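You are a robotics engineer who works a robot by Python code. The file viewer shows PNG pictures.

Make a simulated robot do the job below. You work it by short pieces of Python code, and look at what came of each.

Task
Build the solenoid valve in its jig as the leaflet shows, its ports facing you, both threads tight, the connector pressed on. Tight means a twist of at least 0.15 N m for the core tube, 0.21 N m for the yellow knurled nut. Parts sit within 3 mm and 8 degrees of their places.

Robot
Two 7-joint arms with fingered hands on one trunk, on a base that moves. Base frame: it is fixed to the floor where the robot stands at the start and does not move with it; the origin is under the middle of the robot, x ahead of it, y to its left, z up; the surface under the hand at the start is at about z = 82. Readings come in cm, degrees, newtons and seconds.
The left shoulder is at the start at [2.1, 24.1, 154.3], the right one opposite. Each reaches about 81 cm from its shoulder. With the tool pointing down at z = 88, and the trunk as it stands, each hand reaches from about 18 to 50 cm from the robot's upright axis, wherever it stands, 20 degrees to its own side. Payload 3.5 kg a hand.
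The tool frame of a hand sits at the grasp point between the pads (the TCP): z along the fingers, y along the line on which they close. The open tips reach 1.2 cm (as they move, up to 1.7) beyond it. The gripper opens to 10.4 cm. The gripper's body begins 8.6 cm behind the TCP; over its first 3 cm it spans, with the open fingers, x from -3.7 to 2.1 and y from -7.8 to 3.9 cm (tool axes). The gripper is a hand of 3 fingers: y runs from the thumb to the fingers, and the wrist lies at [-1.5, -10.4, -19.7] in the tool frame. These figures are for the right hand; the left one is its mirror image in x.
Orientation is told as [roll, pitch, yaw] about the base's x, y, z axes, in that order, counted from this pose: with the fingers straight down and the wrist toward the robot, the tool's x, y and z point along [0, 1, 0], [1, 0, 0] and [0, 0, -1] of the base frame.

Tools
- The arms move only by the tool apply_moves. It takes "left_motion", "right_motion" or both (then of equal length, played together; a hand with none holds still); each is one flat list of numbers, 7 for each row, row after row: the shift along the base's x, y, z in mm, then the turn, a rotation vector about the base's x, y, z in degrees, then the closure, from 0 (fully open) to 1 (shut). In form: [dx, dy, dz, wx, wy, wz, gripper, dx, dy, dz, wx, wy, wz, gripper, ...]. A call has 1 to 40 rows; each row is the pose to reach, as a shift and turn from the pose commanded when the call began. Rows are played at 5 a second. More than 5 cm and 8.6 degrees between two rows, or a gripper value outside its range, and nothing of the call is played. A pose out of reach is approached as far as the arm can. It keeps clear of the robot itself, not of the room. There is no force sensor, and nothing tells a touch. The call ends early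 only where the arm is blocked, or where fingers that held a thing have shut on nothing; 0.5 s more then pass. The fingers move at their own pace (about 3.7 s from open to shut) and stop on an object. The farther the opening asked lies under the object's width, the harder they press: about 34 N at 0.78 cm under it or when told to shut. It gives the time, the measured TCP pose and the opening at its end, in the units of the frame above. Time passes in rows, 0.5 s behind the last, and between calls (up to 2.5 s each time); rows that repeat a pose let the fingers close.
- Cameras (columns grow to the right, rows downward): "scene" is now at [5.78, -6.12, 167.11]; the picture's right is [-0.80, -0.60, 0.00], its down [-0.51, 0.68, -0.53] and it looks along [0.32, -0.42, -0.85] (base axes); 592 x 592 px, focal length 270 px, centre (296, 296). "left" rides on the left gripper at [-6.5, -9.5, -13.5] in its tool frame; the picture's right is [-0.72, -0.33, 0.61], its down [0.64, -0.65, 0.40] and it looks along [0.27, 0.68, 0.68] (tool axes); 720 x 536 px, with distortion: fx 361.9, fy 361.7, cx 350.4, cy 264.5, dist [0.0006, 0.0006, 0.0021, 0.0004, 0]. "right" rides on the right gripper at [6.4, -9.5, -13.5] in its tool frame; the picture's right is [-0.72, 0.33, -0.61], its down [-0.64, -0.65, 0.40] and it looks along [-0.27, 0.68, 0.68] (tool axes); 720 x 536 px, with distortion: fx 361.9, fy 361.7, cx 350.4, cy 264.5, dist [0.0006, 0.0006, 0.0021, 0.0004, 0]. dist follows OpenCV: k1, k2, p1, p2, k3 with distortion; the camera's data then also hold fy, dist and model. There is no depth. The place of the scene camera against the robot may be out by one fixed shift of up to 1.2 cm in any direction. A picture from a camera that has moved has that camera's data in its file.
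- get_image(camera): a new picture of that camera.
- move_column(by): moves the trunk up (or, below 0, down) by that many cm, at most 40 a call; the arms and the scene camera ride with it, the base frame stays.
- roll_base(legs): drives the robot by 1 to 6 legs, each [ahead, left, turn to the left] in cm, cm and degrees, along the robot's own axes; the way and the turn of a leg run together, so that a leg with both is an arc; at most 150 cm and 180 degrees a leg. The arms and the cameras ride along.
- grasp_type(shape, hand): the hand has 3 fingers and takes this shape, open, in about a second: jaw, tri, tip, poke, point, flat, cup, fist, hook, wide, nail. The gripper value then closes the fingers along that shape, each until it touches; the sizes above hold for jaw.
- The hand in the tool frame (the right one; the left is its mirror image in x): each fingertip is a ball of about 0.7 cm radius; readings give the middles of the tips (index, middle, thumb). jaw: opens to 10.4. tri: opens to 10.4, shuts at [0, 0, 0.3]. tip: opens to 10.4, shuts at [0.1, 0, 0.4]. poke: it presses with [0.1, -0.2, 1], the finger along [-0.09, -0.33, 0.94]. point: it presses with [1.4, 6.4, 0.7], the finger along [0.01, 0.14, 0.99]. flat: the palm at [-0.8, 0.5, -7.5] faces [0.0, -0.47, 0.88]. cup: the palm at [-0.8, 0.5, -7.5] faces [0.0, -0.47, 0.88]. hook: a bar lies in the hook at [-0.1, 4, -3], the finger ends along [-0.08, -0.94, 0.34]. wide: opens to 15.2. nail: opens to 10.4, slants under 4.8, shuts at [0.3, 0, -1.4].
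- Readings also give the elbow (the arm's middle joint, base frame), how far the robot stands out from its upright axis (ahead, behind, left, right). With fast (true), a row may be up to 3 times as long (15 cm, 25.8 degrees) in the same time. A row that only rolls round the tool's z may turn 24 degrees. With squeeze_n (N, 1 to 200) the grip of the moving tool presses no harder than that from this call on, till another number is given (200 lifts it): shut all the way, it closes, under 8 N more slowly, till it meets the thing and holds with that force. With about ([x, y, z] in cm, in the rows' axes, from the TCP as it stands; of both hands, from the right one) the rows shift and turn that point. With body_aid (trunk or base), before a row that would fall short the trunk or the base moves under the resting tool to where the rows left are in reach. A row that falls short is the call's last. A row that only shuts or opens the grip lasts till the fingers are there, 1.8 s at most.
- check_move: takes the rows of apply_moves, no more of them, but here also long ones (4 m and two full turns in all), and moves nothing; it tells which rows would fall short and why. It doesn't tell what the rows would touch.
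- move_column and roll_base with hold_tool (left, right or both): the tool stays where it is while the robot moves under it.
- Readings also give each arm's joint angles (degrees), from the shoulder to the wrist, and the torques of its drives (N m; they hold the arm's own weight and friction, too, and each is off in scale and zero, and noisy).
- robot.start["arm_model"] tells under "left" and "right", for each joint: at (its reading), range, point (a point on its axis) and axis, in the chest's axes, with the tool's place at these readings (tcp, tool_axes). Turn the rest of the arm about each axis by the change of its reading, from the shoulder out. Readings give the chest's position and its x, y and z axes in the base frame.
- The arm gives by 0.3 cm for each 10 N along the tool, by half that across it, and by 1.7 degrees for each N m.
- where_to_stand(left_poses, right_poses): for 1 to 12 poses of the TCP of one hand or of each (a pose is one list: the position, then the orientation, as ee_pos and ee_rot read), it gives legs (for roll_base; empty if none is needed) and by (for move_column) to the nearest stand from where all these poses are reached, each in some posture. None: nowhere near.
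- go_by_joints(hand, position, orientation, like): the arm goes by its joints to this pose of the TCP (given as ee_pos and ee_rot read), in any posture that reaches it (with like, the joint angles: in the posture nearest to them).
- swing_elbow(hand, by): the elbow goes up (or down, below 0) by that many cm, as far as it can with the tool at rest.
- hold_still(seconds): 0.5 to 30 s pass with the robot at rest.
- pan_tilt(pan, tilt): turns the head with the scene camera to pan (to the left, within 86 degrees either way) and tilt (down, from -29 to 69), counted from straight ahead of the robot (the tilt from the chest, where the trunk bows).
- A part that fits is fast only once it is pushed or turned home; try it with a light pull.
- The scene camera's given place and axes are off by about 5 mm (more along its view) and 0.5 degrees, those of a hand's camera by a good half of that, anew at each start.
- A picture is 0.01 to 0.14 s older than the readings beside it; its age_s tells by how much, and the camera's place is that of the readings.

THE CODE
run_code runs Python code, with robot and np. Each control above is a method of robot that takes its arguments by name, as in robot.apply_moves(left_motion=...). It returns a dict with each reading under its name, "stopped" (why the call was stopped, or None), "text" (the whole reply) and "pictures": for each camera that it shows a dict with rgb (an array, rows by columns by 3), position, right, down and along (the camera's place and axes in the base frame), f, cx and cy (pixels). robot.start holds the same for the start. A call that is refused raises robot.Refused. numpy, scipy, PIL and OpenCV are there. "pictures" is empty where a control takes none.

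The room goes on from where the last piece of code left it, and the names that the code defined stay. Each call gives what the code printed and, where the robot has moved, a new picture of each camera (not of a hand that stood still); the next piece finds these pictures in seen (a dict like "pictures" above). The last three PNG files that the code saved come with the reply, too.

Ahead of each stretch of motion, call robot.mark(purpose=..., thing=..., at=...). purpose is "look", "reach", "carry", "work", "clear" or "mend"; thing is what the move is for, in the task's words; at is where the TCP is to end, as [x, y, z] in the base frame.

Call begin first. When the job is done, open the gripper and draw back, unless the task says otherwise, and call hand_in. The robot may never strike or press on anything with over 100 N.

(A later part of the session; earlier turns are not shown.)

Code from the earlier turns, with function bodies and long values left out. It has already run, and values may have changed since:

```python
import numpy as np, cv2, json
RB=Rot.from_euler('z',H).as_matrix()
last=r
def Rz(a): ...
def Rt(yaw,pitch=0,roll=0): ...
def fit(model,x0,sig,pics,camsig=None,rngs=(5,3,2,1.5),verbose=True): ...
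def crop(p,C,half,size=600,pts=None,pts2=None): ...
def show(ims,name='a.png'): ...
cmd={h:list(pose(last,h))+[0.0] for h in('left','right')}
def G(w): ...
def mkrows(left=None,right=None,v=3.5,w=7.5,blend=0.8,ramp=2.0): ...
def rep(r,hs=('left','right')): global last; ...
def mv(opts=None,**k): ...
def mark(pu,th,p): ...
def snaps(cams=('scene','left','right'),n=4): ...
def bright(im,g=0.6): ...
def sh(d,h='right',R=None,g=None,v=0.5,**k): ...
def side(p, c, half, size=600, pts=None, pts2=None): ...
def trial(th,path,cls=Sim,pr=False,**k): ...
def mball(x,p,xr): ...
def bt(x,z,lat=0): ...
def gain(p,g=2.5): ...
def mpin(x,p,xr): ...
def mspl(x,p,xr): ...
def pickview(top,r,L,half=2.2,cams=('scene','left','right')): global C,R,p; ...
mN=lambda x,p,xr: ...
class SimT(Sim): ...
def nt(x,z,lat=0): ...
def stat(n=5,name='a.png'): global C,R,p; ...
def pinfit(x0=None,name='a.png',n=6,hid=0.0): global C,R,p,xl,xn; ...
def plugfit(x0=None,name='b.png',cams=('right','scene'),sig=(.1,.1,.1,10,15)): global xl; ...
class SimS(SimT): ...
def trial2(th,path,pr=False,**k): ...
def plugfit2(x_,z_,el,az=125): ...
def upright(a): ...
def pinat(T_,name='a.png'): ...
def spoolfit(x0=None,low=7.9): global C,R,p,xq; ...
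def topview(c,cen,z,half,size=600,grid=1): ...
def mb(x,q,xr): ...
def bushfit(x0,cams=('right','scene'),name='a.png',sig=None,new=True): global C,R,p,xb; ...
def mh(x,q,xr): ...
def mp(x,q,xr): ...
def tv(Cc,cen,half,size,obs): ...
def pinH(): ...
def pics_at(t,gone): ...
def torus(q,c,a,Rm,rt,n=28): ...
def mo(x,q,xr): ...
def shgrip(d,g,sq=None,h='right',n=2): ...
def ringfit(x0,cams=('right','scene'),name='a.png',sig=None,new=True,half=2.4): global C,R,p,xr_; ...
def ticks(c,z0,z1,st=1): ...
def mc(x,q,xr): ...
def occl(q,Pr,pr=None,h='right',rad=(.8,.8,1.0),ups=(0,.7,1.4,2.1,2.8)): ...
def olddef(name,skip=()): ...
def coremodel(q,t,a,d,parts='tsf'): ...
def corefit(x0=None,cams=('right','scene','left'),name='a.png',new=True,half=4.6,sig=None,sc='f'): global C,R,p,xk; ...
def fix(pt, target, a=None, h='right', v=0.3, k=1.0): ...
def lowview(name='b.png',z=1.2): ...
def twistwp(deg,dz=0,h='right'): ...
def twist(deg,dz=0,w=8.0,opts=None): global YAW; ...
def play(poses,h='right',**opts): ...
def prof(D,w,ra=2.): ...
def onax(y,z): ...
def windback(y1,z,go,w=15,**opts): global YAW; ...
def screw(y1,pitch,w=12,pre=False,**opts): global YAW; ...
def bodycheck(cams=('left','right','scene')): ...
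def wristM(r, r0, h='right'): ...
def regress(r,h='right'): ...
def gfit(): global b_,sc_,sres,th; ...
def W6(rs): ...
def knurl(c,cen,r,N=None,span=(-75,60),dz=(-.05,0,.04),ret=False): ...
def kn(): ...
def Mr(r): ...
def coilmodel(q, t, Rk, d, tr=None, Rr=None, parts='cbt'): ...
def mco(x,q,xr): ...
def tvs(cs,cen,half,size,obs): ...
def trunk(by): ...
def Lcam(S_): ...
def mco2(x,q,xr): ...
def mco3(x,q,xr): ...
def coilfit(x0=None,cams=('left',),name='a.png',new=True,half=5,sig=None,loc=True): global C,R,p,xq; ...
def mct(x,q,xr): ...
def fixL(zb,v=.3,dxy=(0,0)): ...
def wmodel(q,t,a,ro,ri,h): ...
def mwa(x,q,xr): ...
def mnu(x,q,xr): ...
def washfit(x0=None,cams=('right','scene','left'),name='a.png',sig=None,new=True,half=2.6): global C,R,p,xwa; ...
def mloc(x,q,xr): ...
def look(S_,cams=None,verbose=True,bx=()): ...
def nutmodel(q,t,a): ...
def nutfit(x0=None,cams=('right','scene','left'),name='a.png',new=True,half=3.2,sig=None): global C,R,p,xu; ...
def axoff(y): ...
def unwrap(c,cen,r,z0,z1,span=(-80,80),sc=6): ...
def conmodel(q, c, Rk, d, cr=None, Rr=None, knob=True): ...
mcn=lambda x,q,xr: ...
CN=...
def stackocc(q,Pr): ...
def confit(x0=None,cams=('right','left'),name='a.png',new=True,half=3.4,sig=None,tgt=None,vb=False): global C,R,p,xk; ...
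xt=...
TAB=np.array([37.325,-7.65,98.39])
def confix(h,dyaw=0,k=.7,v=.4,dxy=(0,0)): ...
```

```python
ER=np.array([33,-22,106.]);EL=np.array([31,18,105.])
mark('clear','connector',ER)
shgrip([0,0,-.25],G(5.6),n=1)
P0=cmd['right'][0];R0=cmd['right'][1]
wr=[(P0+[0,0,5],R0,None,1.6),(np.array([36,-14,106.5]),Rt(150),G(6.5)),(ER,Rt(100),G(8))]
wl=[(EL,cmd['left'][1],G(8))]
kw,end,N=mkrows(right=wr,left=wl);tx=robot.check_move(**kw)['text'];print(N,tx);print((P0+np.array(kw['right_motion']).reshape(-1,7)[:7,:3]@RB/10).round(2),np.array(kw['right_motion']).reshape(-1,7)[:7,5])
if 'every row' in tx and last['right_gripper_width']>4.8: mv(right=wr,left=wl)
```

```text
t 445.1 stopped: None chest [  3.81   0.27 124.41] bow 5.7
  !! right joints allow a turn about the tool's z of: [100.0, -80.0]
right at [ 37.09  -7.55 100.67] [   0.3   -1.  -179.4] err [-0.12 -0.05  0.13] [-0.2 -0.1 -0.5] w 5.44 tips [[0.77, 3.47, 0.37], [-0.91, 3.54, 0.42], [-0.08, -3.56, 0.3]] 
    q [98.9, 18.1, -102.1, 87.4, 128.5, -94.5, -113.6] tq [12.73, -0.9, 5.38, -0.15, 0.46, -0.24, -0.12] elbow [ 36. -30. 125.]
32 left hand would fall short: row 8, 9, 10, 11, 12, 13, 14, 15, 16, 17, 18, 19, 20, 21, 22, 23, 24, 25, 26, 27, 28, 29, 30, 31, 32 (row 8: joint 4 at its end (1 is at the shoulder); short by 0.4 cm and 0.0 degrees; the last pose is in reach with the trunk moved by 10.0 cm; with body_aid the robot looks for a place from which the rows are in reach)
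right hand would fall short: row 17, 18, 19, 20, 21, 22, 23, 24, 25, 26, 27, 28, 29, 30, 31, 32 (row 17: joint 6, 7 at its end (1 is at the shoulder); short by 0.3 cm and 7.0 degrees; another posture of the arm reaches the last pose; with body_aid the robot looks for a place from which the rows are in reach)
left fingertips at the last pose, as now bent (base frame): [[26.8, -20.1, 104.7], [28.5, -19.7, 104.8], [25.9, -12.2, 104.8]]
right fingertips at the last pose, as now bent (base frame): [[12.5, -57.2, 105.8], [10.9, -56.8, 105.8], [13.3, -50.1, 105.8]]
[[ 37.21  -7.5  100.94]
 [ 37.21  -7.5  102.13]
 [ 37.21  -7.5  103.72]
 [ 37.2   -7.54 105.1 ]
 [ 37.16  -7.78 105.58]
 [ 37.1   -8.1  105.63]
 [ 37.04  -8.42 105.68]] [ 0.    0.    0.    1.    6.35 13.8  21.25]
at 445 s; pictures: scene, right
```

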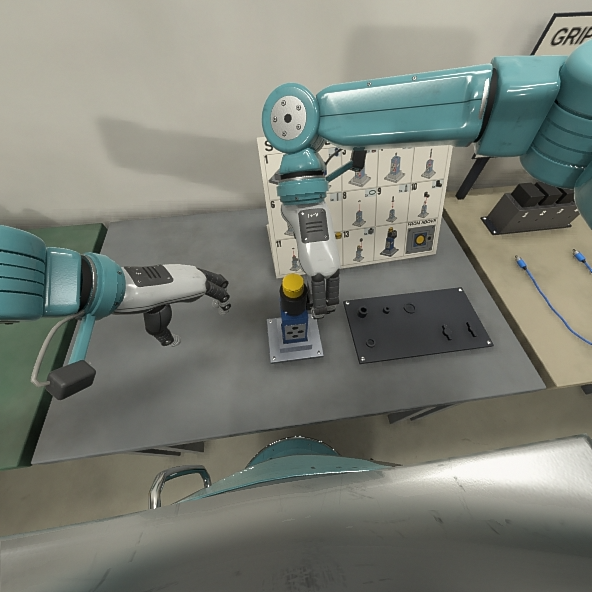

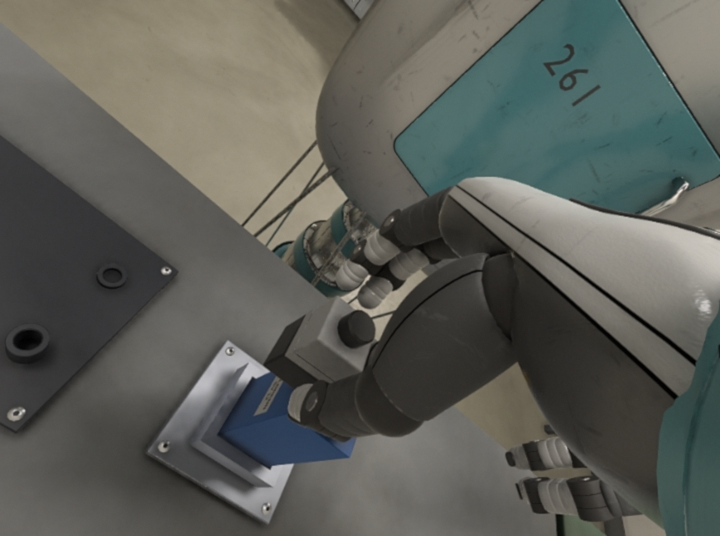

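```python
P0,R0,g0=cmd['right'];PL,RL,gl=cmd['left'];EL=np.array([36,17,100.5])
N=15;s=np.r_[0,0,0,prof(80,8.)[:12]];s=s/s[-1]
zs=np.r_[.6,1.9,3.4,4.6,5.2,np.full(10,ER[2]-P0[2])]
rr=[];rl=[]
for i in range(N):
    d=(ER-P0)*s[i];d[2]=zs[i]
    rr+=[*(d@RB.T*10),0,0,-80*s[i],g0+(G(8)-g0)*s[i]]
    rl+=[*((EL-PL)*s[i]@RB.T*10),0,0,0,gl+(G(8)-gl)*s[i]]
rr=[round(float(x),4) for x in rr];rl=[round(float(x),4) for x in rl]
print(len(s),np.array(rr).reshape(-1,7).round(1)[:7])
tx=robot.check_move(right_motion=rr,left_motion=rl)['text'];print(tx)
if 'every row' in tx:
    r=robot.apply_moves(right_motion=rr,left_motion=rl);cmd['right']=[ER,Rz(-80)@R0,G(8)];cmd['left']=[EL,RL,G(8)];rep(r,['left','right'])
```

```text
15 [[  0.    0.    6.    0.    0.   -0.    0.5]
 [  0.    0.   19.    0.    0.   -0.    0.5]
 [  0.    0.   34.    0.    0.   -0.    0.5]
 [ -2.4  -2.9  46.    0.    0.   -2.    0.5]
 [ -9.7 -11.6  52.    0.    0.   -8.    0.4]
 [-19.3 -23.2  54.6   0.    0.  -16.    0.4]
 [-29.  -34.8  54.6   0.    0.  -24.    0.4]]
every row is in reach
left fingertips at the last pose, as now bent (base frame): [[31.0, -23.0, 100.2], [32.7, -22.7, 100.3], [30.1, -15.1, 100.3]]
right fingertips at the last pose, as now bent (base frame): [[12.5, -50.0, 105.8], [14.2, -50.3, 105.8], [11.7, -57.1, 105.8]]
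t 448.6 stopped: None chest [  3.72   0.28 124.45] bow 5.7
  !! left joints allow a turn about the tool's z of: [210.0, -10.0]
  !! right joints allow a turn about the tool's z of: [40.0, -160.0]
left at [ 35.88  16.75 100.58] [  0.   -0.1 -55.2] err [-0.12 -0.25  0.08] [  -1.1    1.2 -179.1] w 7.61 tips [[-0.54, 4.6, 0.48], [1.09, 4.57, 0.37], [-0.03, -4.71, 0.34]] 
    q [111.6, 66.6, -117.2, 138.8, 70.3, -42.0, 23.5] tq [5.73, -1.58, 6.29, 0.19, -0.12, 0.42, 0.09] elbow [ 19.  51. 127.]
right at [ 32.79 -22.06 106.19] [  0.2  -0.9 100.5] err [-0.21 -0.06  0.19] [  -0.6    1.3 -179.5] w 8.15 tips [[0.8, 4.74, 0.45], [-0.89, 4.72, 0.3], [0.07, -4.78, 0.26]] 
    q [113.6, 74.1, -106.8, 125.3, 125.6, -64.8, -57.8] tq [7.43, -3.76, 5.31, -0.51, 0.52, 0.27, -0.14] elbow [ 17. -52. 127.]
at 449 s; pictures: scene, right, left
```

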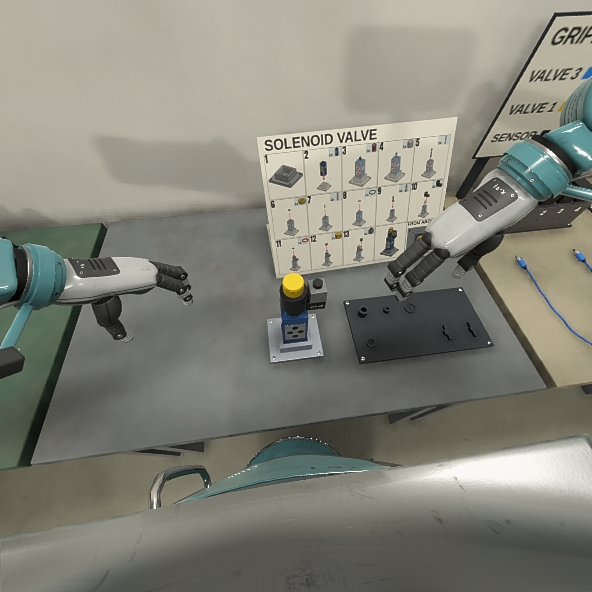

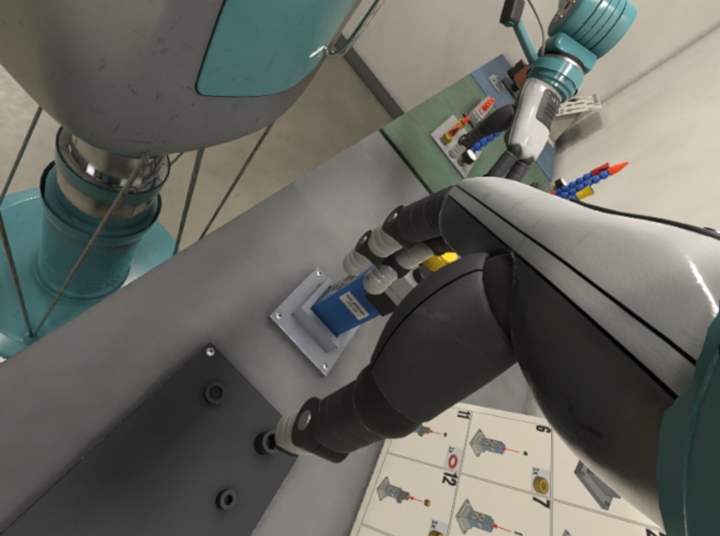

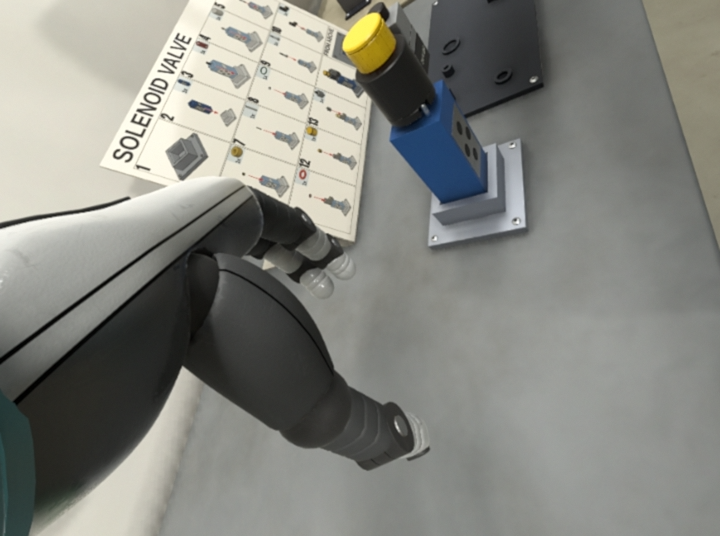

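```python
C=look(snaps(n=8),cams=('scene','left'),verbose=False)
xb=bodycheck(('left','scene'))
def mfin(x,q,xr):
    P,T=conmodel(q,x[:3],Rz(x[3]),CN[4:],xr[:3],Rz(xr[3]));Pr=conmodel(q,xr[:3],Rz(xr[3]),CN[4:])[0];ok=stackocc(q,Pr);ok[-12:]=False;return P[ok],T[ok]
xf,_=fit(mfin,[37.31,-7.66,101.22,0],[.15,.15,.15,4],[C['scene'],C['left']],rngs=(3,2,1.5,1))
print('connector bottom - seat',xf[:3]-[0,0,CN[7]]-TAB)
show([bright(side(C['scene'],np.array([37.3,-4.8,94.]),10,600),.7),bright(side(C['left'],np.array([37.3,-4.5,99]),6,600),.7),crop(C['scene'],(405,238),38,600)],'a.png')
```

```text
body [37.26 -3.8  95.38  1.02  0.33  0.02] change [-0.06  0.03  0.03  1.02  0.33  1.12]
x [37.334, -7.666, 101.2, 2.013] sd [0.018, 0.019, 0.023, 0.766]
  cam 0 [ 0.  0.  0.  0. -0.  0.] inl 108/113 rms 0.29
  cam 1 [-0. -0. -0.  0.  0. -0.] inl 42/54 rms 0.32
connector bottom - seat [ 0.01 -0.02  0.1 ]
at 449 s; pictures: a.png
```

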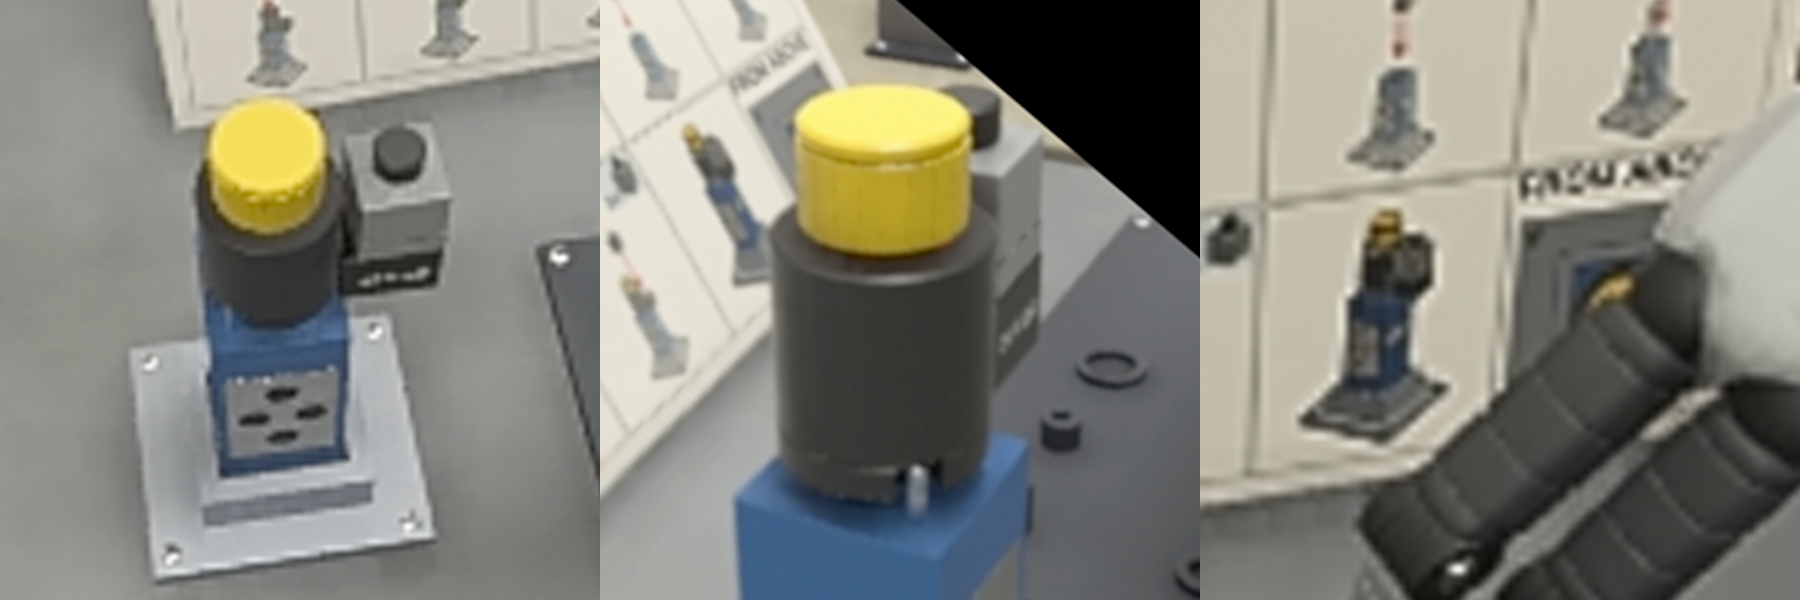

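Request:
hand_in()

```text
Handed in.
```

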